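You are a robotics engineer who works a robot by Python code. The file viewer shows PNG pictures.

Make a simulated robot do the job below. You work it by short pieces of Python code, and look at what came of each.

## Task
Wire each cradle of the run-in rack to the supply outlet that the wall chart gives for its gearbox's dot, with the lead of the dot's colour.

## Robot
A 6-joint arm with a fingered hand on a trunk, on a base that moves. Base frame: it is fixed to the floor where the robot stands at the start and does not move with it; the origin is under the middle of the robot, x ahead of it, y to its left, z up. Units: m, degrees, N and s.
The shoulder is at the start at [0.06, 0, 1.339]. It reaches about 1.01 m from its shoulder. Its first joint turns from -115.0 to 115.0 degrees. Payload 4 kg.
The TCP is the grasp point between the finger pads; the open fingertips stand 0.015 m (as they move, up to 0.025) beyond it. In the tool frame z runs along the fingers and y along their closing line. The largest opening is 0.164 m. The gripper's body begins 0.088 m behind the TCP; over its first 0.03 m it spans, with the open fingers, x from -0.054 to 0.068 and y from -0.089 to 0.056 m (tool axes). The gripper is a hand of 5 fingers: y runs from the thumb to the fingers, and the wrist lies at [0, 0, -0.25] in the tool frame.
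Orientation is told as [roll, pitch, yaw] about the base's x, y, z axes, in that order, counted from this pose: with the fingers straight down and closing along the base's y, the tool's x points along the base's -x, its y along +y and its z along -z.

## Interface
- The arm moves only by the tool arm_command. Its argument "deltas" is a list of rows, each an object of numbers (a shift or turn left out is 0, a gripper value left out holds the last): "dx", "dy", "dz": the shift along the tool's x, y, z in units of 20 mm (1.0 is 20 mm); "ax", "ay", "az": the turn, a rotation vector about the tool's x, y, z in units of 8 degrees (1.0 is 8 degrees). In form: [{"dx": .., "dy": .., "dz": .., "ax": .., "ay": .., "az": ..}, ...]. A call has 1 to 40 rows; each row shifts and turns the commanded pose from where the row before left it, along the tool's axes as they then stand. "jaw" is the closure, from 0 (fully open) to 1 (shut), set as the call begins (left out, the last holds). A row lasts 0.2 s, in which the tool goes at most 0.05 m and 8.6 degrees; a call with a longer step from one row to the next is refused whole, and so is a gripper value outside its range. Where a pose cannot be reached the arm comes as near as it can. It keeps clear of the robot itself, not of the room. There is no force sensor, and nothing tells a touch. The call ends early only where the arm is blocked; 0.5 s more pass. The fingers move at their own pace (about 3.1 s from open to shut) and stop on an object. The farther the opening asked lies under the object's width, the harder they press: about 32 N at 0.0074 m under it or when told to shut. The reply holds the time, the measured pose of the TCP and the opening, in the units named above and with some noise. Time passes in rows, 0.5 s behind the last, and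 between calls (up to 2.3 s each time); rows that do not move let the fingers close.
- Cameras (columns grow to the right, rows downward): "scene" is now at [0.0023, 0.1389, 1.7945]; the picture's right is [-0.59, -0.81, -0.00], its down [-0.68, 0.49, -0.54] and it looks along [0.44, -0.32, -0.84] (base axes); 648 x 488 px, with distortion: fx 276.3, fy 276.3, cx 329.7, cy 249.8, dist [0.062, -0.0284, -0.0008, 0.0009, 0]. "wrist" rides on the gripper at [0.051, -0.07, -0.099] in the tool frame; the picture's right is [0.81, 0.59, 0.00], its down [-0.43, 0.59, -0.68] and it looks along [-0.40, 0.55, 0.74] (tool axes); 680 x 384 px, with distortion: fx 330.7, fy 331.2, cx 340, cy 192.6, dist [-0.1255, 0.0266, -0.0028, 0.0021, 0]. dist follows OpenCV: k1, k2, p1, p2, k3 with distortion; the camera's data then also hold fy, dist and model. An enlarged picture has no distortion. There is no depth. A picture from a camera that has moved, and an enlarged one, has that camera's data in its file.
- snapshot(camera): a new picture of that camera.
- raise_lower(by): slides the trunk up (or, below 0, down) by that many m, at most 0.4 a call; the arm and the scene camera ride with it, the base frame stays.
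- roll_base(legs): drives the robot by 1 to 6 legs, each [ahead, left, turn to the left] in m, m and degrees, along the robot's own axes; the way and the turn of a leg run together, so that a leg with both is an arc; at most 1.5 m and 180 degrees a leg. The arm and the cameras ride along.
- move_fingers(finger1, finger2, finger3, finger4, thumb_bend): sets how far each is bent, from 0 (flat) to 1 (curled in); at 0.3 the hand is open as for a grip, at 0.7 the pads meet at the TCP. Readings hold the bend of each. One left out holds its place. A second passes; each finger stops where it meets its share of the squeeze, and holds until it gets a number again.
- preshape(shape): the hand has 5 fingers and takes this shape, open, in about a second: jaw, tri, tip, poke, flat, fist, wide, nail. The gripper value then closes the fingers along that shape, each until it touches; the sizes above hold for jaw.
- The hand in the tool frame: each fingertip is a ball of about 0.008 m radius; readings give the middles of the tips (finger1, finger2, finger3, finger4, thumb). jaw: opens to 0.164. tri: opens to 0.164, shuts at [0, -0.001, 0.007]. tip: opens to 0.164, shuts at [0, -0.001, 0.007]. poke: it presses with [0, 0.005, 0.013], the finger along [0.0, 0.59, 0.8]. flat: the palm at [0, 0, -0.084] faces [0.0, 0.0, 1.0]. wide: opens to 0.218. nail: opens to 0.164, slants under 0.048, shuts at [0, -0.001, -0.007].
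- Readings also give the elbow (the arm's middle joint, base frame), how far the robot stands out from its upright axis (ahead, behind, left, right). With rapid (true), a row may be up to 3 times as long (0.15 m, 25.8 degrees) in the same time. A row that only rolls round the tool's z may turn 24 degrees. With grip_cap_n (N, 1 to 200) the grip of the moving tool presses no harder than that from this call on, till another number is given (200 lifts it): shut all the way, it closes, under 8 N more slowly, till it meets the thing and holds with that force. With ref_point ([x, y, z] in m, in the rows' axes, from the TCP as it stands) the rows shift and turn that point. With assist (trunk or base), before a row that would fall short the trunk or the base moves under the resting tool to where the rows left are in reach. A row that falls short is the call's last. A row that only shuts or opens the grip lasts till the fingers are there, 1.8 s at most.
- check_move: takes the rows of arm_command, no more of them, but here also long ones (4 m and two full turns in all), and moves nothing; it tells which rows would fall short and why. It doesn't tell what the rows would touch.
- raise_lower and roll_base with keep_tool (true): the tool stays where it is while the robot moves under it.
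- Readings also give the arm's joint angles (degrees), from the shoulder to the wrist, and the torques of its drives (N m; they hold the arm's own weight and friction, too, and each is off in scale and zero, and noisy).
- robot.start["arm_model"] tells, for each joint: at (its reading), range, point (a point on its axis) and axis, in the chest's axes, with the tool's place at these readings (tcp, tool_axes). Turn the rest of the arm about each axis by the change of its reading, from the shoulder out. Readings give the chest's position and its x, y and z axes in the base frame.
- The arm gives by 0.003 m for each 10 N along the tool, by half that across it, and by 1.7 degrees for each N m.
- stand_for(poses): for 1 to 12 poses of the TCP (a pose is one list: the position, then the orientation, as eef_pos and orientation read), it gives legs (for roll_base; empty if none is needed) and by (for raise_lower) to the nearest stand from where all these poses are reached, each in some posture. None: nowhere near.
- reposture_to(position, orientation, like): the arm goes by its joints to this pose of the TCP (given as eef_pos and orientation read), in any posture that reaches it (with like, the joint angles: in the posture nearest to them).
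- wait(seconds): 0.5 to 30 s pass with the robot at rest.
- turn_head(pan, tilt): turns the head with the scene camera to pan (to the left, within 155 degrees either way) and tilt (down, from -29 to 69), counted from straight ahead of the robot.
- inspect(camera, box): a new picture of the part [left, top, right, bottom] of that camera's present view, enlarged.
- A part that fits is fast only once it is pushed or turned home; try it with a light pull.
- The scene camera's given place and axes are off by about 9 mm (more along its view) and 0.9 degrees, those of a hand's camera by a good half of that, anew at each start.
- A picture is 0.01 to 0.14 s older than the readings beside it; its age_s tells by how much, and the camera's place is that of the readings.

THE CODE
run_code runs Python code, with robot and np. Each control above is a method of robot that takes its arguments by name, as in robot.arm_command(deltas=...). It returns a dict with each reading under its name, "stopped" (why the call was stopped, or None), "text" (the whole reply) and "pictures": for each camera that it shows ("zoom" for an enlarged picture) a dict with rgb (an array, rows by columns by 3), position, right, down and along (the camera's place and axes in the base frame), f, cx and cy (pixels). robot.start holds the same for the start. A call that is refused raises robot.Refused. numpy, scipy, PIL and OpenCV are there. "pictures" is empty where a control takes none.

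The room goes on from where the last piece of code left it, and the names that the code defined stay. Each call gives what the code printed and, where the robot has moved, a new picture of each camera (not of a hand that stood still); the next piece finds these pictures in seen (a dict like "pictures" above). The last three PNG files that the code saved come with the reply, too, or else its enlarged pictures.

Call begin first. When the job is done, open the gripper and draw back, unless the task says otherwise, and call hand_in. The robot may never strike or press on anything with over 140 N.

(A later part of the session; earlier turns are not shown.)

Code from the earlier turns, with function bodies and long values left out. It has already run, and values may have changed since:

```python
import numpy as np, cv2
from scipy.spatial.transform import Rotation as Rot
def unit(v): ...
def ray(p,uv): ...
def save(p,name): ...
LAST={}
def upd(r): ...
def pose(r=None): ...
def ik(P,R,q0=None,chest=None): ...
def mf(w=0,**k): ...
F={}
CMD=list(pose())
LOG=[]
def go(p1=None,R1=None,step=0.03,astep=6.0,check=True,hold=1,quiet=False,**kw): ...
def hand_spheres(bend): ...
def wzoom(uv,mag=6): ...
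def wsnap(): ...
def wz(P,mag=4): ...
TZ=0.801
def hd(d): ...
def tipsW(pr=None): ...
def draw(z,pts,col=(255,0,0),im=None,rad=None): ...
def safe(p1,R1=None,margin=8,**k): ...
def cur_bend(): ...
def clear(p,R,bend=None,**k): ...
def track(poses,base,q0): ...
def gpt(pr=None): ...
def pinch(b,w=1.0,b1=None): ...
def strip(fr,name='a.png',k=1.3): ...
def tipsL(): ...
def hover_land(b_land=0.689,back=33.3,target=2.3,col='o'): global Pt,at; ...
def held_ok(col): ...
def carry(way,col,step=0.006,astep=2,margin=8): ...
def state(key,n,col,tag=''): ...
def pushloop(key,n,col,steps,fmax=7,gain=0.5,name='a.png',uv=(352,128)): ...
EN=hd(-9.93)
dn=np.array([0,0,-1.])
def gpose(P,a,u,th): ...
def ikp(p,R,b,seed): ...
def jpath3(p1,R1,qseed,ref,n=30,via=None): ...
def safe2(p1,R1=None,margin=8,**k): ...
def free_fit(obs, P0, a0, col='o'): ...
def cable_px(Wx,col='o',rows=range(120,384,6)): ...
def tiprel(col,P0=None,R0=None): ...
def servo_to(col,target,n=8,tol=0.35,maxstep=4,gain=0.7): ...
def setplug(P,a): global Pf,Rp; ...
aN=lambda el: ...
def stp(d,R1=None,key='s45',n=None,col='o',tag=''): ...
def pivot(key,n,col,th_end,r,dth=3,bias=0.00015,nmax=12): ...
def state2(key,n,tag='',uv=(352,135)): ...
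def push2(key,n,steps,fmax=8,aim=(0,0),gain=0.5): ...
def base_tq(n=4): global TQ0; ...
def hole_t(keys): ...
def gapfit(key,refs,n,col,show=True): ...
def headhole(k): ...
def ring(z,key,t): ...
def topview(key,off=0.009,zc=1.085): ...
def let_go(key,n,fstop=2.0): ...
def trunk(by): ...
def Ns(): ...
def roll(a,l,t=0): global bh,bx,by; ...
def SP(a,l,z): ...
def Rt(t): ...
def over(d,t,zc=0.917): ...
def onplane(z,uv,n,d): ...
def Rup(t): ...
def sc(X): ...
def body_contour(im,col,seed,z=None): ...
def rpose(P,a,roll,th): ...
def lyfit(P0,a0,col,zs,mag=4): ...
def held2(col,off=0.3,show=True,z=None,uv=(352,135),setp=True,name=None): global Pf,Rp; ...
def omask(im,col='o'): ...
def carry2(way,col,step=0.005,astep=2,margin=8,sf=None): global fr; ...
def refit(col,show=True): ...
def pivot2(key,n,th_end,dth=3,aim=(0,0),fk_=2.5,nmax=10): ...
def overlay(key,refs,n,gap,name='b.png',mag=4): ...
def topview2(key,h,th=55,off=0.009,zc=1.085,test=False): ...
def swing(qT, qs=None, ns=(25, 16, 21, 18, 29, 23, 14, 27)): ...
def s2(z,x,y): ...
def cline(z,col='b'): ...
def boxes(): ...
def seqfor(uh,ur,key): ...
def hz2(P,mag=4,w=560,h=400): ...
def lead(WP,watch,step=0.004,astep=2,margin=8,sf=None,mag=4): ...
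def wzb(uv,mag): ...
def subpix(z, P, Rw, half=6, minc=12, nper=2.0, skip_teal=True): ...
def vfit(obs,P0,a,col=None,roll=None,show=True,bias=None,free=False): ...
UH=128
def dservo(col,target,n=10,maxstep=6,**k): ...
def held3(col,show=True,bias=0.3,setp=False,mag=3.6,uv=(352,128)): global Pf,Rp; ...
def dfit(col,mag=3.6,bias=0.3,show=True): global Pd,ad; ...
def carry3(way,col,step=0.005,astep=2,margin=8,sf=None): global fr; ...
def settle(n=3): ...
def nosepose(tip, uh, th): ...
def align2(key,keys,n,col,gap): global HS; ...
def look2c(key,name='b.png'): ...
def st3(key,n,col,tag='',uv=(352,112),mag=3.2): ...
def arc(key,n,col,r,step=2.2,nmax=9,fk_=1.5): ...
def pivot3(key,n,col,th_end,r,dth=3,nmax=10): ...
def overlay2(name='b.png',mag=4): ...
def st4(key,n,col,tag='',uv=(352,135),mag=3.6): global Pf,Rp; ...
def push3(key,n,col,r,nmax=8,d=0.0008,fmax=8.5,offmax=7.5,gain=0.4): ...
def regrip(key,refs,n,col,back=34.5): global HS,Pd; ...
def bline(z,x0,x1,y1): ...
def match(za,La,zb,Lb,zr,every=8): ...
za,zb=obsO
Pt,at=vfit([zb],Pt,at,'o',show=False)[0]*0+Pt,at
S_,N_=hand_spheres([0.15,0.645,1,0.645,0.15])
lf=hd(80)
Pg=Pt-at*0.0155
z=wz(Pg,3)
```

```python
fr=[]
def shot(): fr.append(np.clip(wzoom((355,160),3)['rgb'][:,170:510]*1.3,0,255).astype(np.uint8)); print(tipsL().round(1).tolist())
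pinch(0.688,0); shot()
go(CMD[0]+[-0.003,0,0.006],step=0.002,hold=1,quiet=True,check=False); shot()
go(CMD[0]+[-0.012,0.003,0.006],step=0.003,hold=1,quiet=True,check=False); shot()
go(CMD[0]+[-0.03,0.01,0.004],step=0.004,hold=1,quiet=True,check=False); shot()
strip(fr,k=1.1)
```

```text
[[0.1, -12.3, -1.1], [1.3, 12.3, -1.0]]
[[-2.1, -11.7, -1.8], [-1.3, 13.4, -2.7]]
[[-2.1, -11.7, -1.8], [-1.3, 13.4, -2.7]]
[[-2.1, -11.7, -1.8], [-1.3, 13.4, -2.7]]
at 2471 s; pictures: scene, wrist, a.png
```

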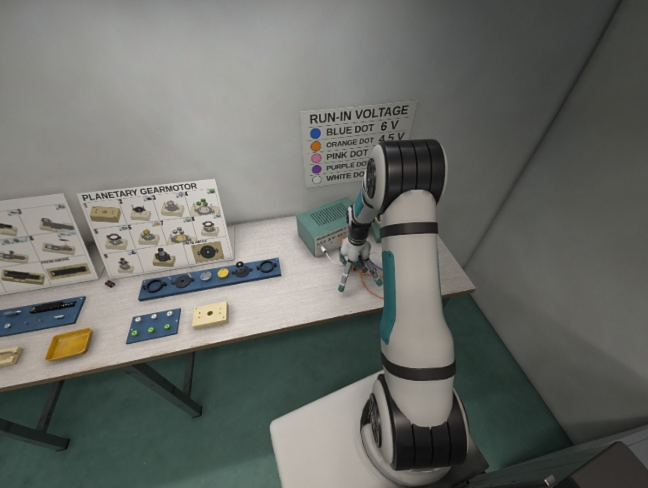

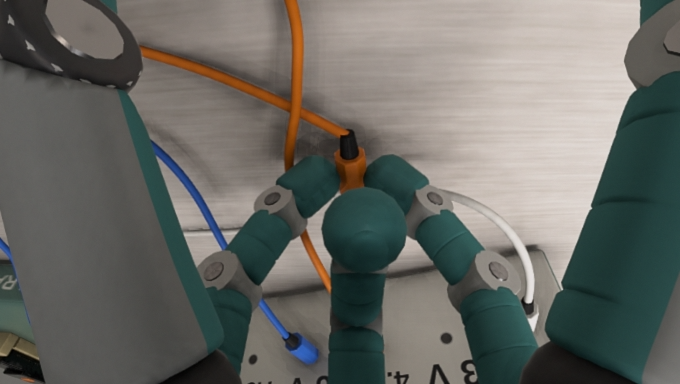

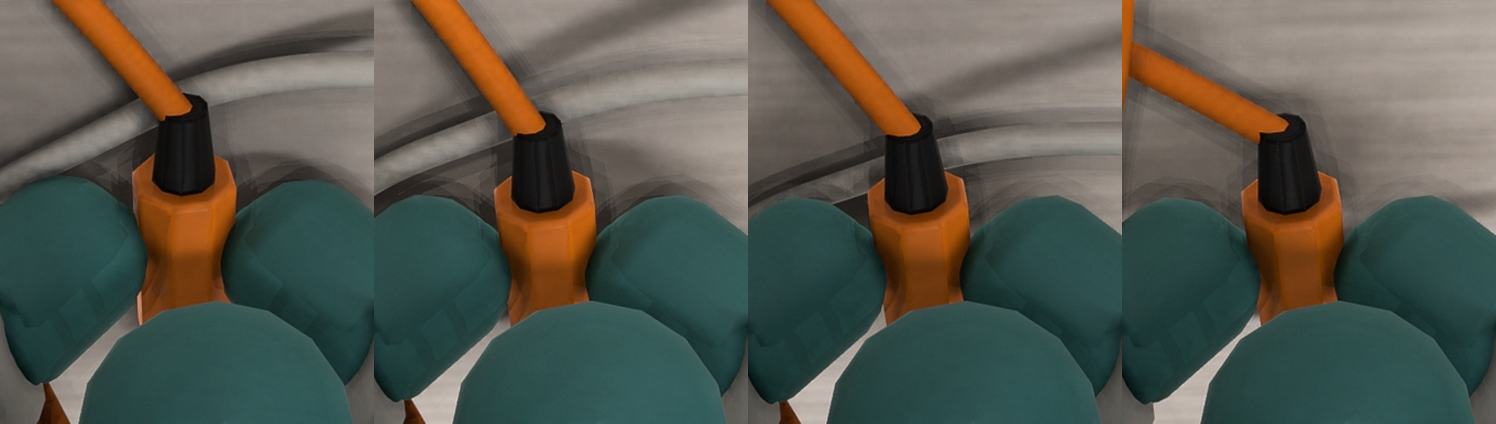

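```python
lead([([0.48,-0.14,0.84],175,93),([0.42,-0.10,0.87],195,92),([0.355,-0.10,0.88],215,92)],[0.47,-0.2,0.82],step=0.006,astep=2.5,mag=3,margin=5)
```

```text
[ 0.48 -0.14  0.84] [[-2.1, -11.7, -1.8], [-1.3, 13.4, -2.7]] [14.1, 31.2, 0.0, 118.6, 0.8, 27.1, -45.7]
[ 0.42 -0.1   0.87] [[-2.1, -11.7, -1.8], [-1.3, 13.4, -2.7]] [11.0, 20.7, 0.0, 130.3, 1.4, 26.9, -63.3]
[ 0.355 -0.1    0.88 ] [[-2.1, -11.7, -1.8], [-1.3, 13.4, -2.7]] [14.0, 12.5, 0.0, 140.7, 3.4, 25.3, -88.3]
at 2480 s; pictures: scene, wrist, a.png
```

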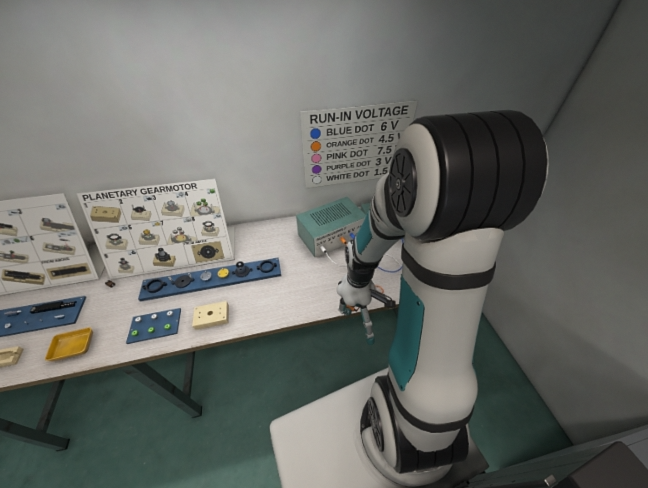

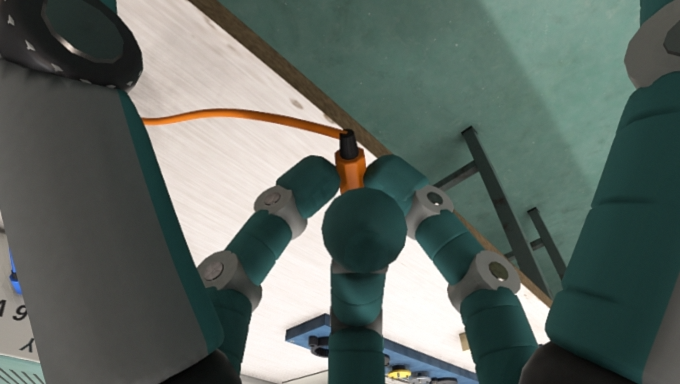

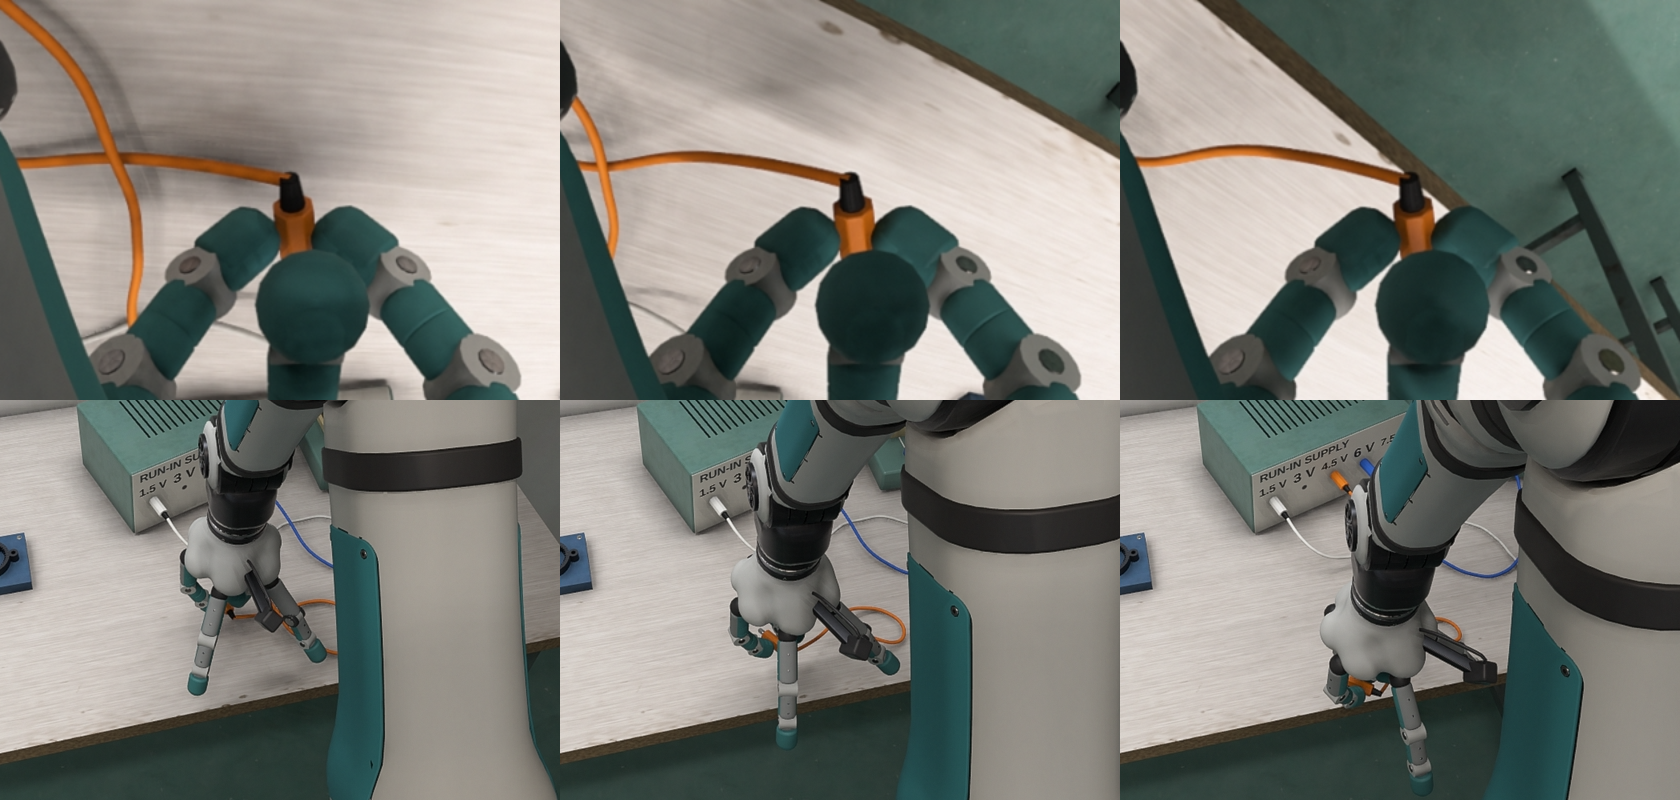

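```python
r=upd(robot.roll_base(legs=[[0,0.27,0]],keep_tool=True)); print(r['stopped']); upd(robot.wait(seconds=1.0)); CMD[:]=pose(); LOG.clear(); bx,by,bh=LAST['robot x, y, heading']; settle(); print(bx,by,bh,gpt(),LAST['joint angles'])
upd(robot.turn_head(pan=-30,tilt=55))
save(cv2.resize(hz2([0.45,-0.2,0.82],3.2),None,fx=2,fy=2,interpolation=cv2.INTER_CUBIC),'b.png')
```

```text
None
-0.0388 0.2482 -0.0 [ 0.3542 -0.0991  0.8793] [47.4, 28.2, 0.0, 114.9, 3.4, 36.5, -121.2]
at 2490 s; pictures: scene, wrist, b.png
```

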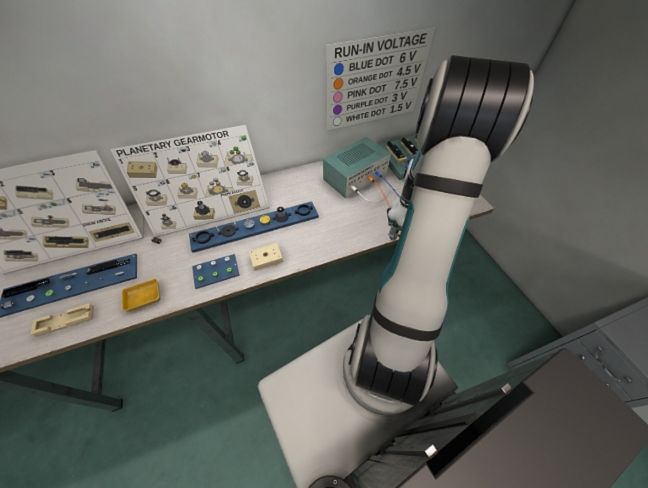

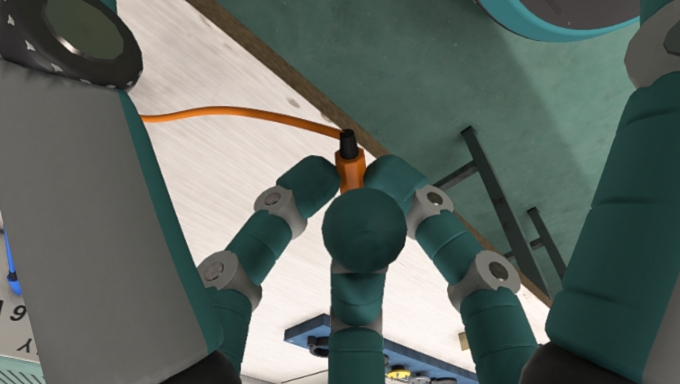

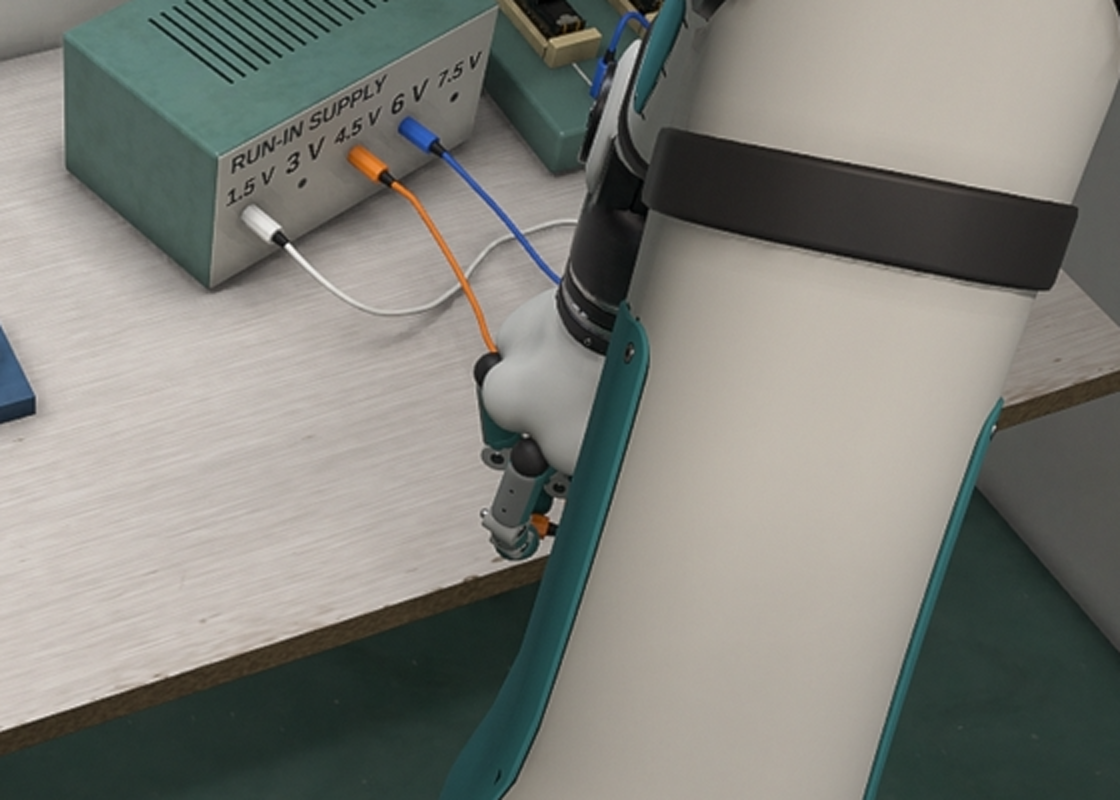

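```python
WP=[([0.30,-0.15,0.91],200,90),([0.25,-0.19,0.92],195,90),([0.215,-0.21,0.90],190,90)]
ps=[gpose(P_,hd(h),[0,0,1],th) for P_,h,th in WP]
for w,t in zip(ps,track(ps,(bx,by,bh,0),LAST['joint angles'])): print(t,clear(*w,n=1,table=False))
lead(WP,[0.42,-0.2,0.83],step=0.006,astep=2.5,mag=3,margin=5,sf=safe2)
```

```text
([55, 26, 0, 113, 0, 41, -111], 0.0) [(108.2, 'bench', 'f4.3.00')]
([63, 26, 0, 111, 0, 43, -114], 0.0) [(137.5, 'bench', 'f4.3.00')]
([68, 28, 0, 111, 0, 41, -114], 0.0) [(144.5, 'bench', 'f4.3.00')]
[ 0.3  -0.15  0.91] [[-2.1, -11.7, -1.8], [-1.6, 13.2, -3.4]] [55.1, 25.2, 0.0, 113.6, -0.3, 41.2, -111.1]
[ 0.25 -0.19  0.92] [[-2.1, -11.7, -1.8], [-1.6, 13.2, -3.4]] [62.6, 25.1, 0.0, 112.0, -0.2, 42.7, -113.6]
[ 0.215 -0.21   0.9  ] [[-2.1, -11.7, -1.8], [-1.6, 13.2, -3.4]] [67.2, 27.8, 0.0, 111.5, -0.5, 40.6, -113.1]
at 2498 s; pictures: scene, wrist, a.png
```

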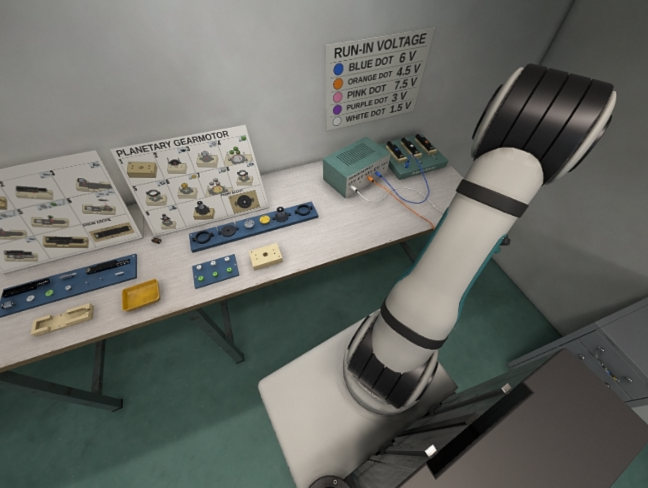

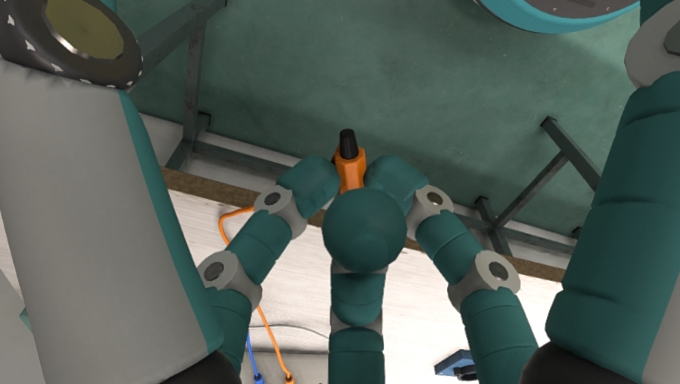

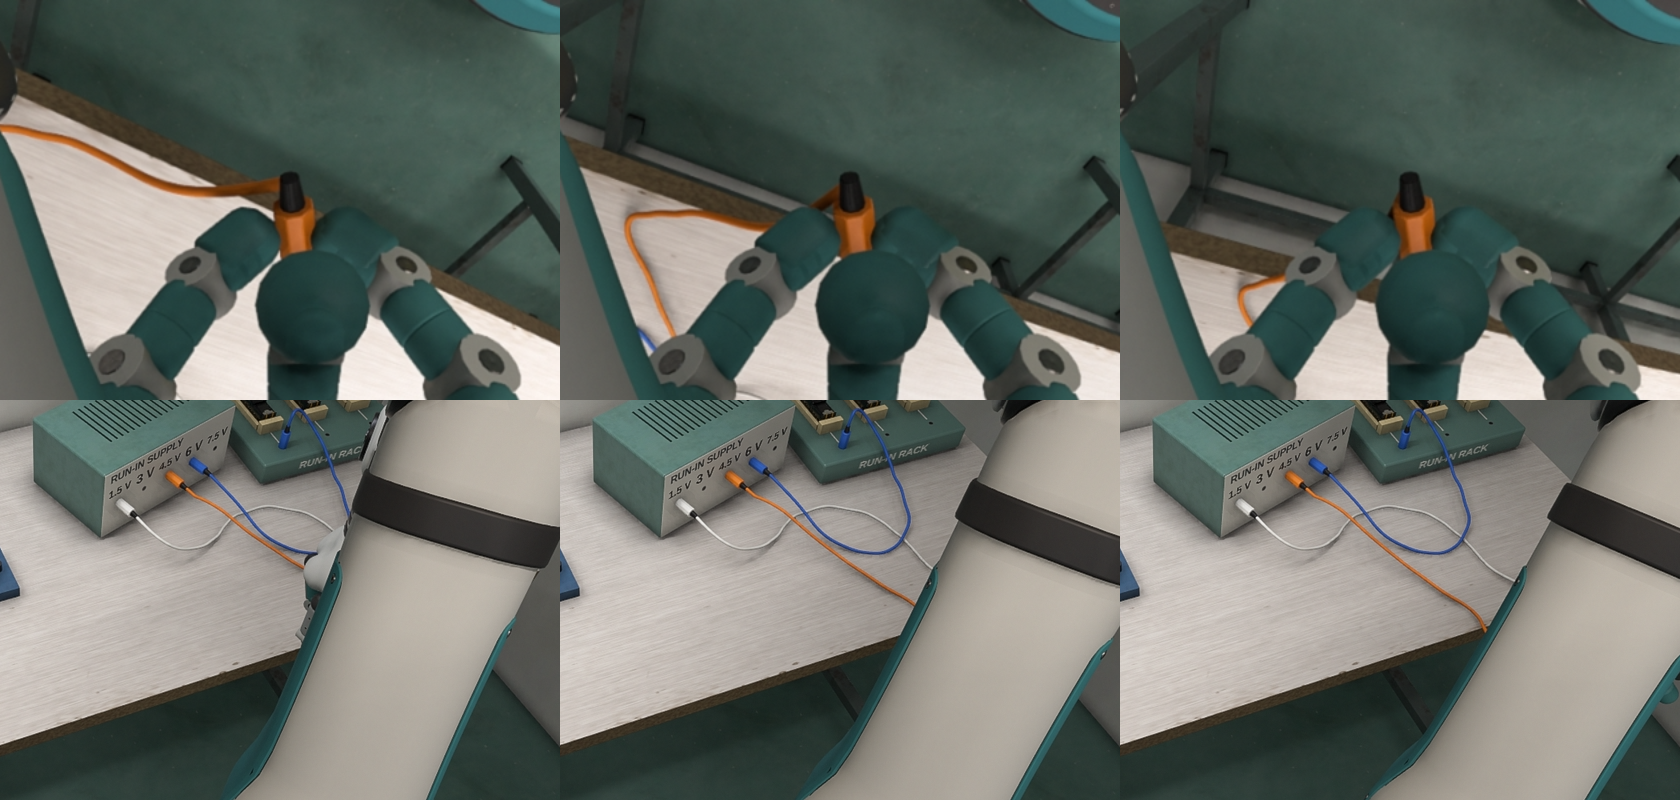

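```python
WP=[([0.23,-0.22,0.86],150,90),([0.245,-0.22,0.77],125,90),([0.25,-0.22,0.675],122,88)]
ps=[gpose(P_,hd(h),[0,0,1],th) for P_,h,th in WP]
for w,t in zip(ps,track(ps,(bx,by,bh,0),LAST['joint angles'])): print(t,clear(*w,n=1,table=False))
lead(WP,[0.33,-0.22,0.76],step=0.006,astep=2.5,mag=3,margin=10,sf=safe2)
```

```text
([66, 34, 0, 108, 0, 37, -72], 0.0) [(108.7, 'bench', 'f2.3.00')]
([65, 46, 0, 104, 0, 29, -46], 0.0) [(46.2, 'bench', 'f2.1.00')]
([64, 60, 0, 96, 0, 26, -42], 0.0) [(29.9, 'bench', 'palm')]
[ 0.23 -0.22  0.86] [[-2.1, -11.7, -1.8], [-1.6, 13.2, -3.4]] [66.0, 33.9, 0.0, 108.6, -0.2, 37.4, -72.1]
[ 0.245 -0.22   0.77 ] [[-2.1, -11.7, -1.8], [-1.6, 13.2, -3.4]] [64.3, 46.0, 0.0, 104.7, -0.2, 29.2, -45.3]
[ 0.25  -0.22   0.675] [[-2.1, -11.7, -1.8], [-1.6, 13.2, -3.4]] [63.7, 59.8, 0.0, 96.5, -0.8, 25.8, -41.1]
at 2509 s; pictures: scene, wrist, a.png
```

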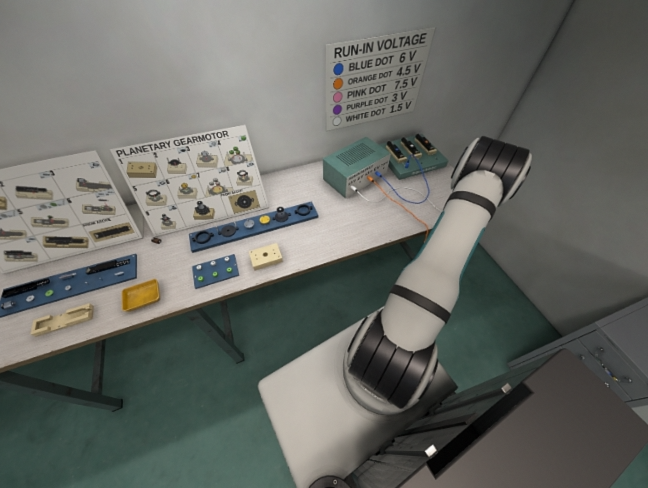

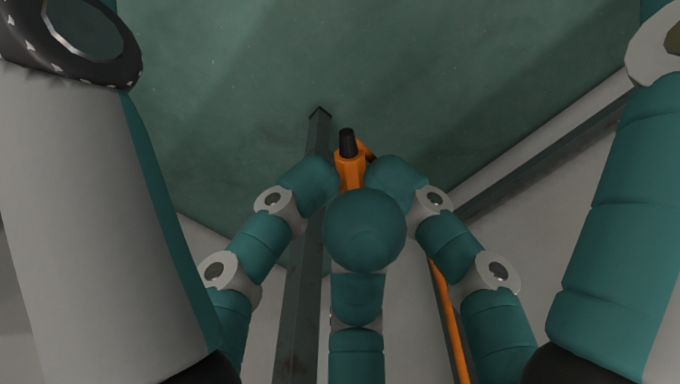

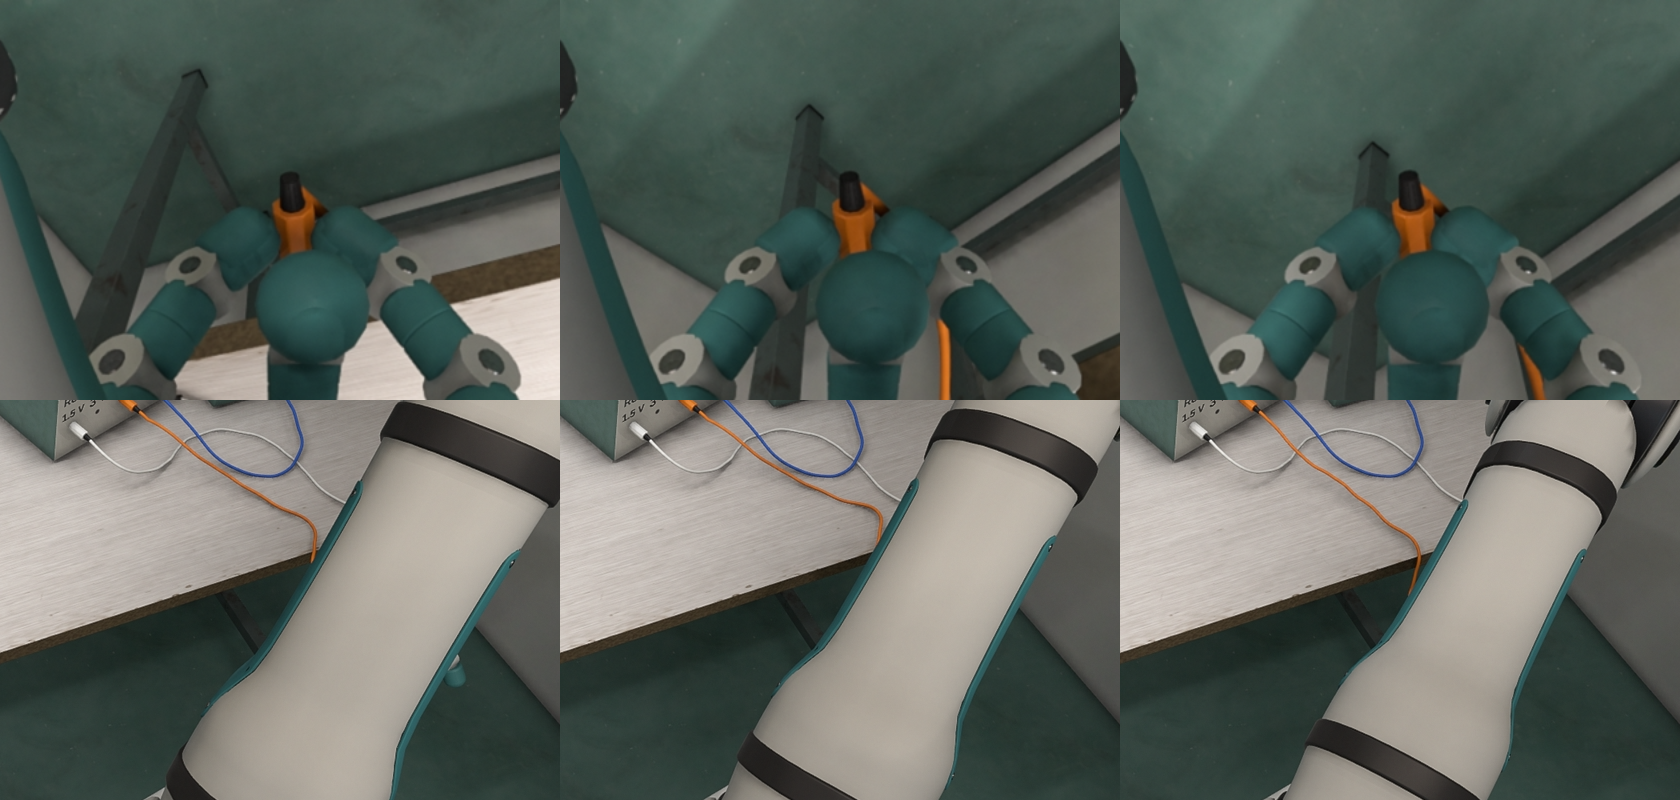

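```python
pinch(0.62,2.0)
safe2(CMD[0]-EN*0.03+hd(100)*0.04,step=0.01,hold=1,quiet=True); mf(0.5,f1=0.56)
safe2(*gpose([0.23,-0.15,0.88],hd(122),[0,0,1],90),step=0.02,astep=4)
p,R=gpose([0.24,-0.15,0.85],dn,hd(122),46); qT,e=ik(p,R,np.array([58,40,0,140,0,-40,-36.])); qT[6]=-36; print(qT,e)
swing(qT)
safe2(*gpose([0.255,-0.16,0.74],dn,hd(126),46),step=0.015,astep=3,quiet=True)
safe2(*gpose([0.26,-0.165,0.62],dn,hd(128),46),step=0.015,astep=3,hold=3); upd(robot.wait(seconds=5)); settle(2)
w1=wsnap(); save(cv2.resize(w1['rgb'],None,fx=2,fy=2),'a.png')
```

```text
{'f1': 0.56} -> [0.38, 0.62, 1.0, 0.62, 0.2] [[0.0688, -0.023, 0.0107], [0.014, 0.0199, 0.0067], [0.0136, -0.0172, -0.0467], [-0.0229, -0.0079, 0.007], [0.0006, -0.1152, -0.0082]] 0.1022
t 2520.0 err mm [-0.2  0.7  3.2] deg [ 0.11 -0.26  0.2 ] q [62.3, 24.3, 0.0, 121.1, 0.4, 34.5, -40.7] chest [-0.0375, 0.2457, 1.1449]
[ 63.6  30.7   0.  147.   -5.9 -43.5 -36. ] 0.62
[ 62.4  25.    0.  120.6   0.   34.4 -40.4] [ 62.4  30.7   0.  147.   -0.  -43.5 -36. ] (98.4, 'bench', 'f2.3.00')
[62.3, 29.1, 0.0, 146.6, -0.1, -39.8, -36.2] [ 1.8 -2.4  2.5] [1.4 0.9 0.4]
t 2531.8 err mm [-2.8  3.5  1.5] deg [1.38 0.82 0.12] q [65.0, 74.0, 0.0, 120.1, -11.0, -58.2, -39.5] chest [-0.0374, 0.2452, 1.1449]
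at 2539 s; pictures: scene, wrist, a.png
```

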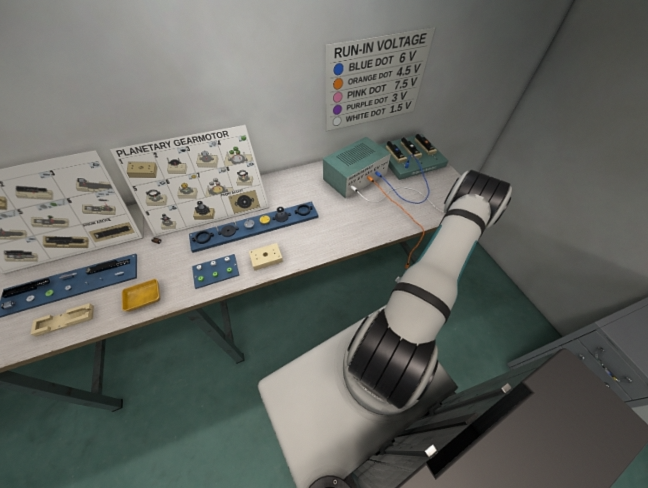

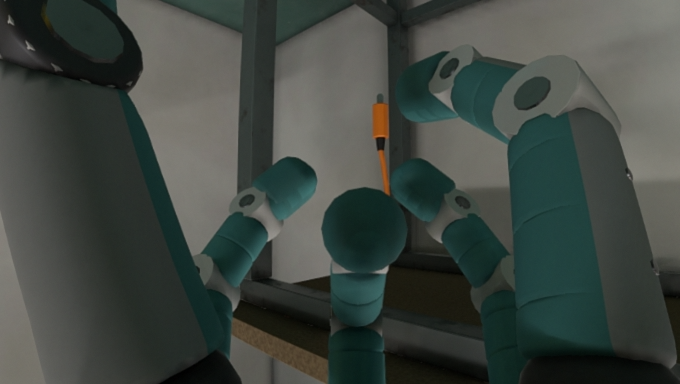

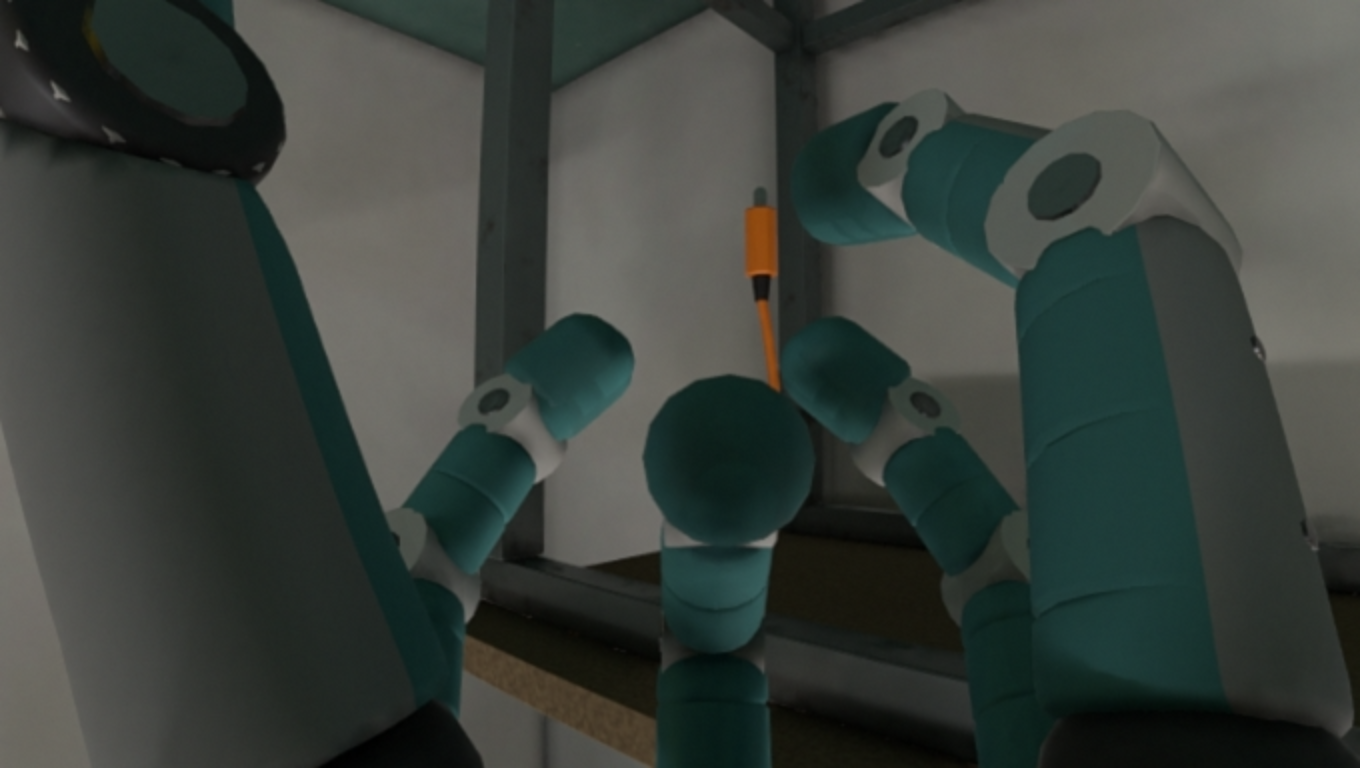

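```python
def resync():
    Ps=[];Rs=[]
    for i in range(4): go(hold=1,quiet=True,check=False); p,R=pose(); Ps.append(p); Rs.append(R)
    CMD[:]=[np.mean(Ps,0),Rot.from_matrix(Rs).mean().as_matrix()]; LOG.clear(); settle()
resync()
for i in range(3):
    z1=wzb((381,122),6); pts,ce=body_contour(z1['rgb'],'o',np.array([340,192])); print(ce.round(1)); upd(robot.wait(seconds=0.6))
d=ray(z1,ce); d=d[1] if isinstance(d,tuple) else d
Pd,ad=free_fit([z1],z1['position']+unit(d)*0.25+dn*0.013,dn,'o')
v,Fp,z=dfit('o',mag=6)
w=gpose(Pd-ad*0.034+hd(UH)*0.055,dn,hd(UH),43); print(ikp(*w,(bx,by,bh,0),LAST['joint angles']),clear(*w,n=1,table=False))
safe2(*w,step=0.01,astep=2,hold=3,quiet=True); settle(2); v,Fp,z=dfit('o',mag=4.5); pinch(0.665,0.5)
safe2(*gpose(Pd-ad*0.034+hd(UH)*0.022,ad,hd(UH),43),step=0.005,astep=2,hold=3,quiet=True); settle(2); v,Fp,z=dfit('o'); v,Fp,z=dfit('o')
im=np.clip(z['rgb']*1.6,0,255).astype(np.uint8)
for q in z['pts'].round().astype(int): im[q[1],q[0]]=(0,255,0)
save(cv2.resize(im,None,fx=2,fy=2),'a.png')
```

```text
[333.2 186.6]
[333.2 186.9]
[333.  186.8]
fit [ 0.3457 -0.2334  0.5577] [-0.119  0.122 -0.985] rms 1.0 [523]
  tips [-63.7  27.3 120.2] theta 46.8 yaw 0.8 P [ 0.3524 -0.2402  0.5555] [-0.034  0.027 -0.999] 216 [0.62, 0.62]
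([58, 78, 0, 107, -6, -48, -37], 0.0) [(70.5, 'bench', 'palm')]
  tips [-39.   -0.1  49.5] theta 42.7 yaw -0.3 P [ 0.3533 -0.2392  0.5554] [ 0.008 -0.008 -1.   ] 219 [0.62, 0.62]
  tips [-35.5  -2.2  21.2] theta 43.9 yaw 0.2 P [ 0.3524 -0.2397  0.5559] [-0.003  0.    -1.   ] 210 [0.66, 0.66]
  tips [-35.4  -2.2  21.4] theta 44.3 yaw 0.0 P [ 0.3524 -0.2396  0.5559] [-0.005  0.007 -1.   ] 210 [0.66, 0.66]
at 2564 s; pictures: scene, wrist, a.png
```

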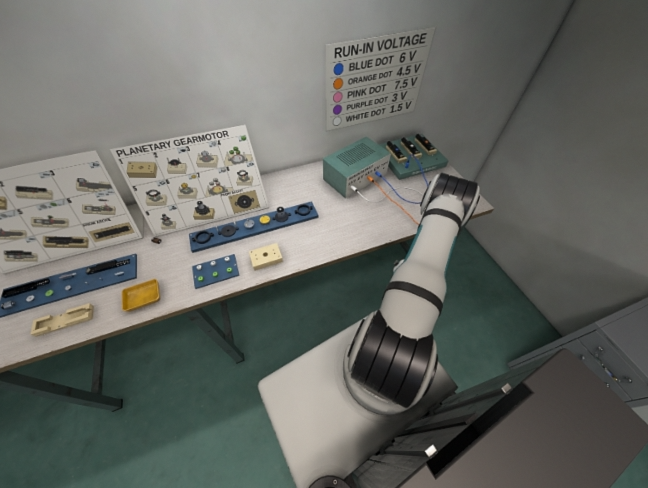

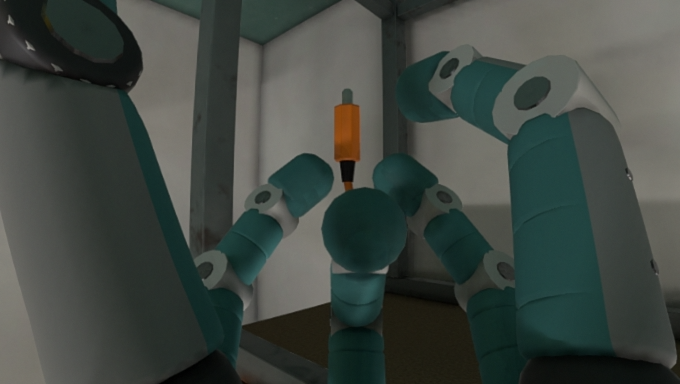

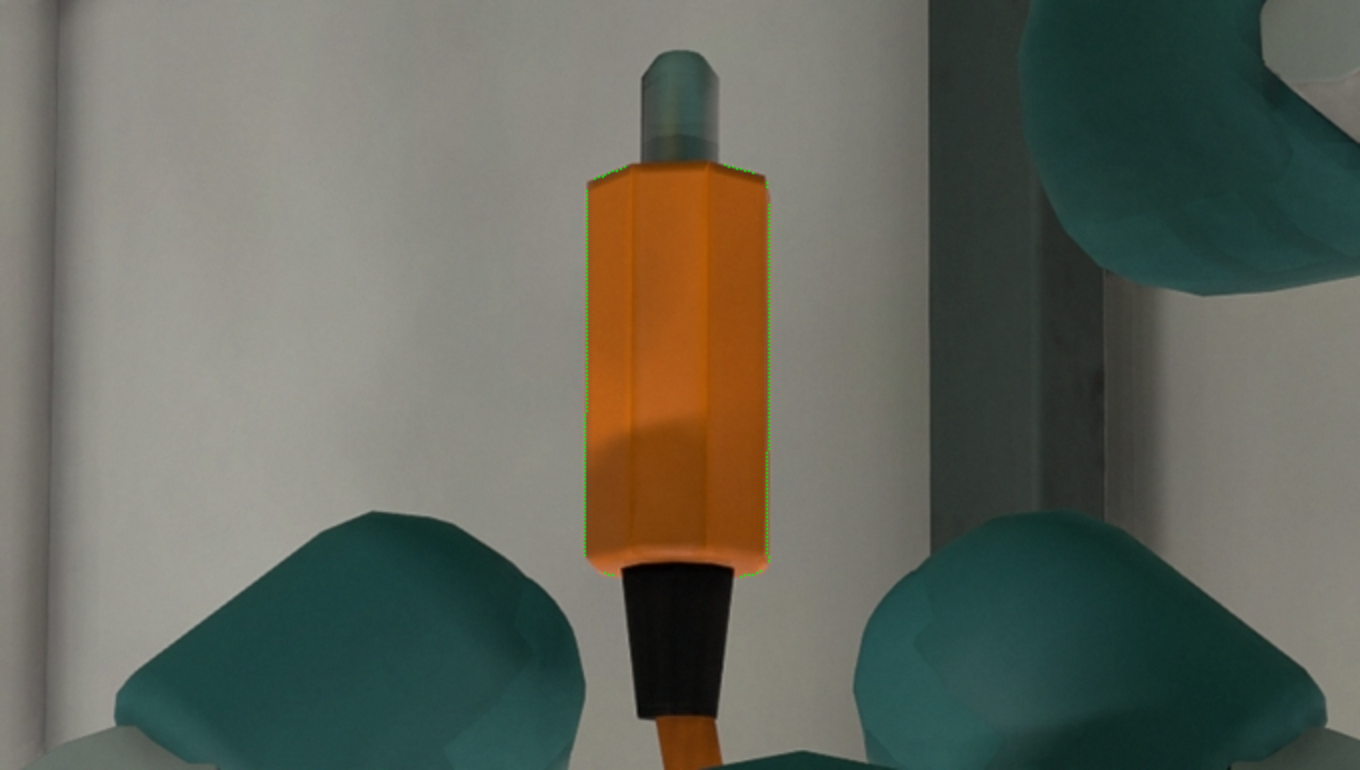

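```python
z=dservo('o',[-34.0,0,-1.6],n=7,maxstep=6)
P_before=Pd.copy()
pinch(0.68,0.5); print(tipsL().round(1).tolist())
z=dservo('o',[-32.9,0,-0.9],n=4)
v,Fp,z=dfit('o')
if abs(v[2]+0.9)<0.9 and abs(v[1])<1.0:
    setplug(Pd,ad); fr=[]
    fr.append(held3('o')['rgb'][:,170:510])
    pinch(0.708,0)
    for i in range(3):
        fr.append(held3('o',setp=True)['rgb'][:,170:510]); print(tipsL().round(1).tolist()); go(hold=1,quiet=True,check=False)
    strip([np.clip(f*1.6,0,255).astype(np.uint8) for f in fr],k=1.1)
```

```text
tips [-35.2  -2.4  21.3] theta 44.5 yaw -0.2 P [ 0.3523 -0.2394  0.556 ] [-0.003  0.012 -1.   ] 210 [0.66, 0.66]
  tips [-34.7  -1.2  15.7] theta 45.0 yaw 0.2 P [ 0.3522 -0.2393  0.5565] [-0.016  0.015 -1.   ] 219 [0.66, 0.66]
  tips [-34.9  -1.3   9.4] theta 43.5 yaw 0.3 P [ 0.3521 -0.24    0.5559] [-0.001 -0.008 -1.   ] 229 [0.66, 0.66]
  tips [-35.3  -1.9   2.9] theta 43.1 yaw -0.2 P [ 0.3519 -0.2404  0.555 ] [ 0.011 -0.007 -1.   ] 239 [0.66, 0.66]
  tips [-35.1  -0.2  -1. ] theta 43.7 yaw 0.3 P [ 0.3517 -0.2397  0.5545] [-0.002 -0.004 -1.   ] 248 [0.66, 0.66]
  tips [-33.9   0.   -1.3] theta 42.7 yaw -0.1 P [ 0.3528 -0.2402  0.5547] [ 0.014 -0.013 -1.   ] 247 [0.66, 0.66]
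[[-0.0, -12.8, -0.5], [-0.6, 11.7, 0.1]]
  tips [-32.5  -0.4  -0.7] theta 42.5 yaw 0.2 P [ 0.3527 -0.2402  0.5547] [ 0.012 -0.018 -1.   ] 249 [0.67, 0.68]
  tips [-32.5  -0.4  -1. ] theta 41.8 yaw 0.3 P [ 0.3528 -0.2403  0.5548] [ 0.018 -0.031 -0.999] 248 [0.67, 0.68]
  held3: front [32.  -0.1  3.1] theta 42.6 yaw -0.1 tips [[-32.2, -12.8, -1.1], [-32.8, 11.7, -0.5]] 251
  held3: front [33.4  0.2  2.2] theta 41.4 yaw -0.5 tips [[-32.6, -10.8, -1.2], [-33.5, 8.9, -2.1]] 235
[[0.9, -10.3, -0.8], [0.2, 9.4, -1.9]]
  held3: front [33.4  0.   1.6] theta 41.1 yaw -0.1 tips [[-32.6, -10.4, -0.7], [-33.4, 9.3, -1.7]] 237
[[0.9, -10.3, -0.8], [0.2, 9.4, -1.9]]
  held3: front [33.4  0.   1.6] theta 41.1 yaw -0.1 tips [[-32.6, -10.4, -0.8], [-33.4, 9.3, -1.8]] 233
[[0.9, -10.3, -0.8], [0.2, 9.4, -1.9]]
at 2587 s; pictures: scene, wrist, a.png
```

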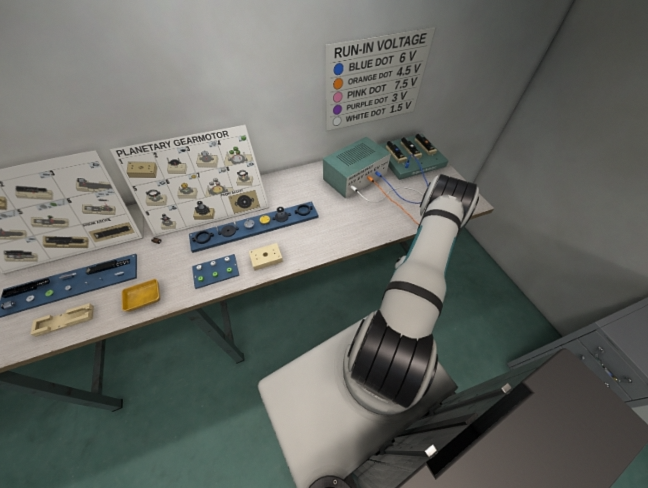

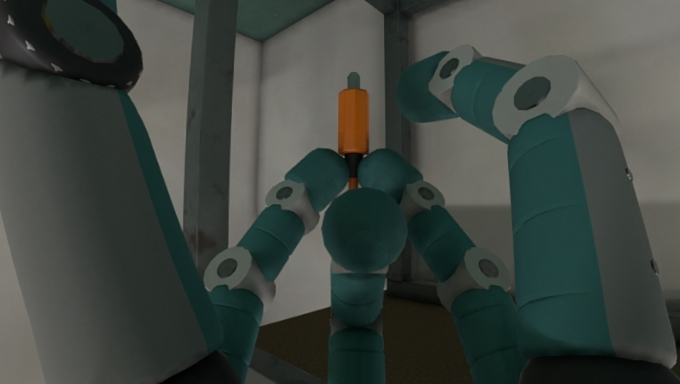

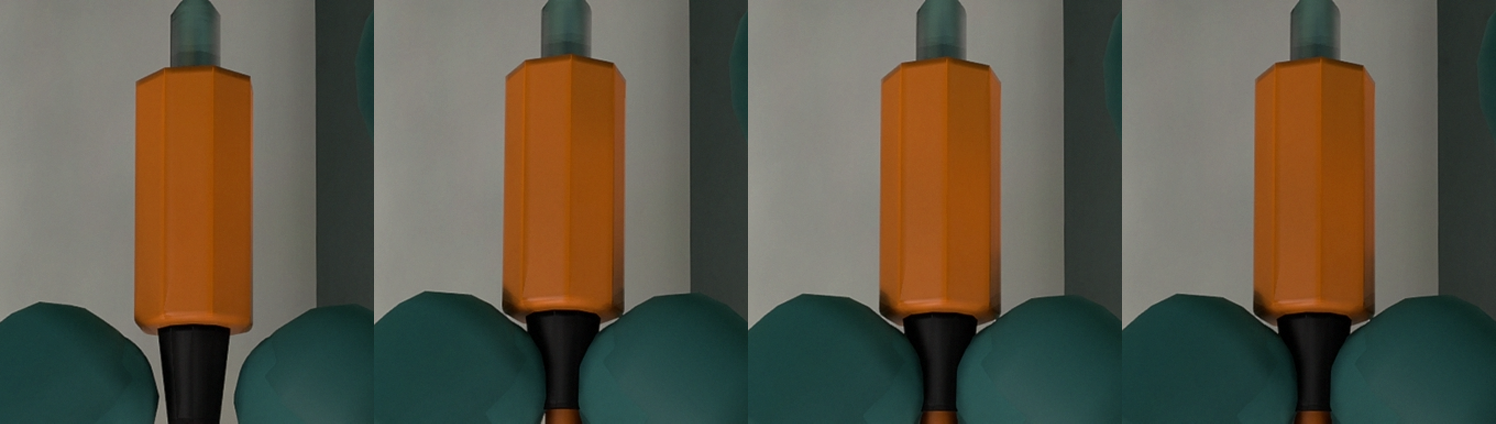

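```python
carry3([gpose(P_,dn,hd(h),43) for P_,h in (([0.315,-0.235,0.62],126),([0.28,-0.235,0.72],123),([0.262,-0.24,0.81],120),([0.262,-0.25,0.90],119))],'o'); print(LAST['joint angles'])
p,R=gpose([0.31,-0.30,0.93],dn,hd(120),12); qT,e=ik(p,R,np.array([58,25,0,115,0,25,-36.])); print(qT,e)
swing(qT,ns=(29,27,25,33,23,21,31)); held3('o',setp=True)
carry3([gpose(P_,dn,hd(h),th) for P_,h,th in (([0.37,-0.38,0.94],128,14),)],'o'); print(LAST['joint angles'])
```

```text
held3: front [33.8  0.3  1.4] theta 41.5 yaw 0.3 tips [[-33.1, -10.4, -0.2], [-33.8, 9.3, -1.2]] 242
  held3: front [33.2  0.2  2.9] theta 42.6 yaw 0.1 tips [[-32.6, -10.4, -1.2], [-33.3, 9.3, -2.1]] 241
  held3: front [31.6  0.6  7.8] theta 44.8 yaw 0.9 tips [[-31.7, -10.5, -5.0], [-32.2, 9.3, -5.9]] 245
HOLD CHANGED
[65.6, 40.7, 0.0, 130.4, -7.0, -34.8, -34.4]
[ 62.5  33.9   0.   97.    0.9  37.1 -39.1] 0.0
[ 65.6  40.5   0.  129.9   0.  -33.5 -34.3] [ 65.6  33.9   0.   97.    0.   37.1 -39.1] (65.3, 'bench', 'f1.3.00')
[65.5, 33.2, 0.0, 98.0, 0.2, 36.3, -39.0] [0.1 1.5 1.3] [-0.3 -0.2 -0.2]
  held3: front [32.7  1.1  6.5] theta 52.0 yaw 1.7 tips [[-33.0, -10.4, 0.6], [-33.4, 9.3, -0.4]] 247
  held3: front [33.5  0.8  3.7] theta 45.4 yaw 1.1 tips [[-33.2, -10.4, -0.3], [-33.6, 9.3, -1.3]] 246
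[61.6, 45.3, 0.0, 75.8, 3.2, 44.4, -47.7]
at 2611 s; pictures: scene, wrist, a.png
```

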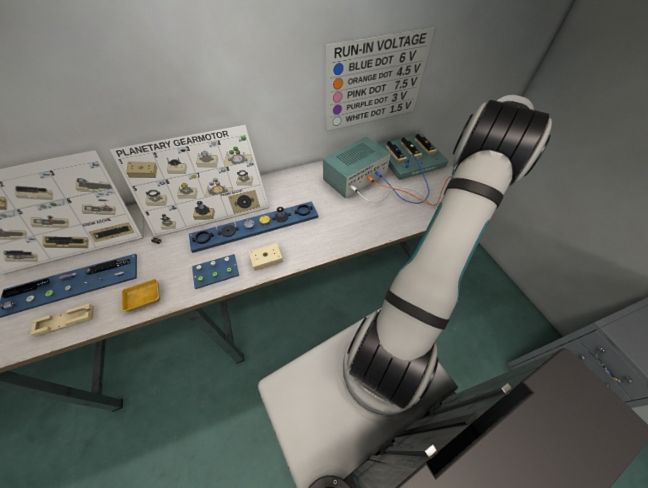

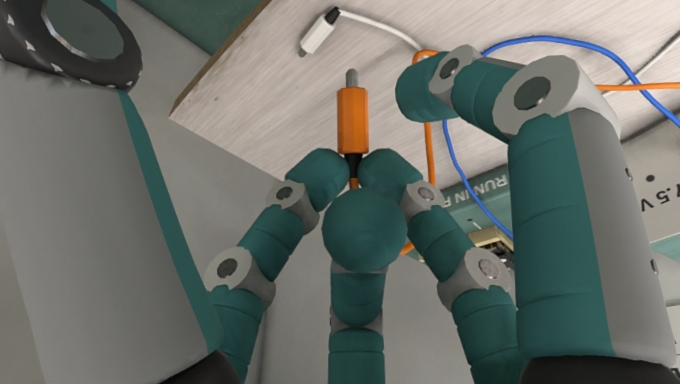

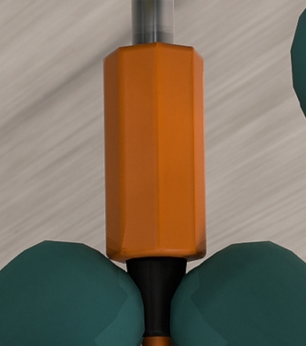

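```python
def rollk(a,l):
    global bx,by,bh
    r=upd(robot.roll_base(legs=[[a,l,0]],keep_tool=True)); print(r['stopped']); upd(robot.wait(seconds=1.0)); CMD[:]=pose(); LOG.clear(); bx,by,bh=LAST['robot x, y, heading']; settle(); print(bx,by,bh,gpt(),LAST['joint angles'])
rollk(0.01,-0.30); held3('o',setp=True)
r=upd(robot.raise_lower(by=-0.15,keep_tool=True)); print(r['stopped']); upd(robot.wait(seconds=0.5)); CMD[:]=pose(); LOG.clear(); resync()
held3('o',setp=True); upd(robot.turn_head(pan=-24,tilt=48))
HR=F['rR']; UR=143
way=[nosepose([0.47,-0.47,0.93],136,20),nosepose(HR+[-0.04,0.0,0.085],UR,28),nosepose(HR+[0,0,0.045],UR,33)]
for w,t in zip(way,track(way,(bx,by,bh,0),LAST['joint angles'])): print(t,clear(*w,n=2))
carry3(way,'o',sf=safe); print(LAST['joint angles'])
save(cv2.resize(hz2([0.58,-0.42,0.86],3.2,620,460),None,fx=2,fy=2,interpolation=cv2.INTER_CUBIC),'b.png')
```

```text
None
-0.028 -0.0578 -0.2 [ 0.3699 -0.3785  0.9419] [42.1, 12.8, 0.0, 128.4, -6.4, 24.7, -20.7]
  held3: front [33.4  0.8  4. ] theta 45.8 yaw 1.3 tips [[-33.1, -10.4, -0.4], [-33.5, 9.4, -1.4]] 247
None
  held3: front [33.4  0.8  4. ] theta 45.9 yaw 1.3 tips [[-33.1, -10.4, -0.3], [-33.5, 9.4, -1.3]] 245
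([43, 17, 0, 94, 0, 48, -35], 0.0) [(141.4, 'bench', 'th.3.00'), (141.4, 'table', 'th.3.00')]
([43, 33, 0, 74, 4, 46, -44], 0.0) [(98.3, 'gearrR', 'f2.3.00'), (104.0, 'rack', 'f1.3.00')]
([40, 37, 0, 75, 3, 35, -42], 0.0) [(45.1, 'gearrR', 'f2.3.00'), (52.8, 'cradlerR', 'f1.3.00')]
  held3: front [33.1  1.2  4.9] theta 48.0 yaw 2.0 tips [[-33.1, -10.4, 0.0], [-33.3, 9.4, -1.0]] 246
  held3: front [33.6  1.7  1.8] theta 42.8 yaw 2.8 tips [[-33.4, -10.4, 0.2], [-33.2, 9.4, -0.9]] 240
  held3: front [33.5  1.5  2.6] theta 44.6 yaw 2.5 tips [[-33.3, -10.4, 0.3], [-33.2, 9.4, -0.7]] 240
[40.4, 36.1, 0.0, 75.9, 3.5, 35.1, -41.5]
at 2644 s; pictures: scene, wrist, a.png, b.png
```

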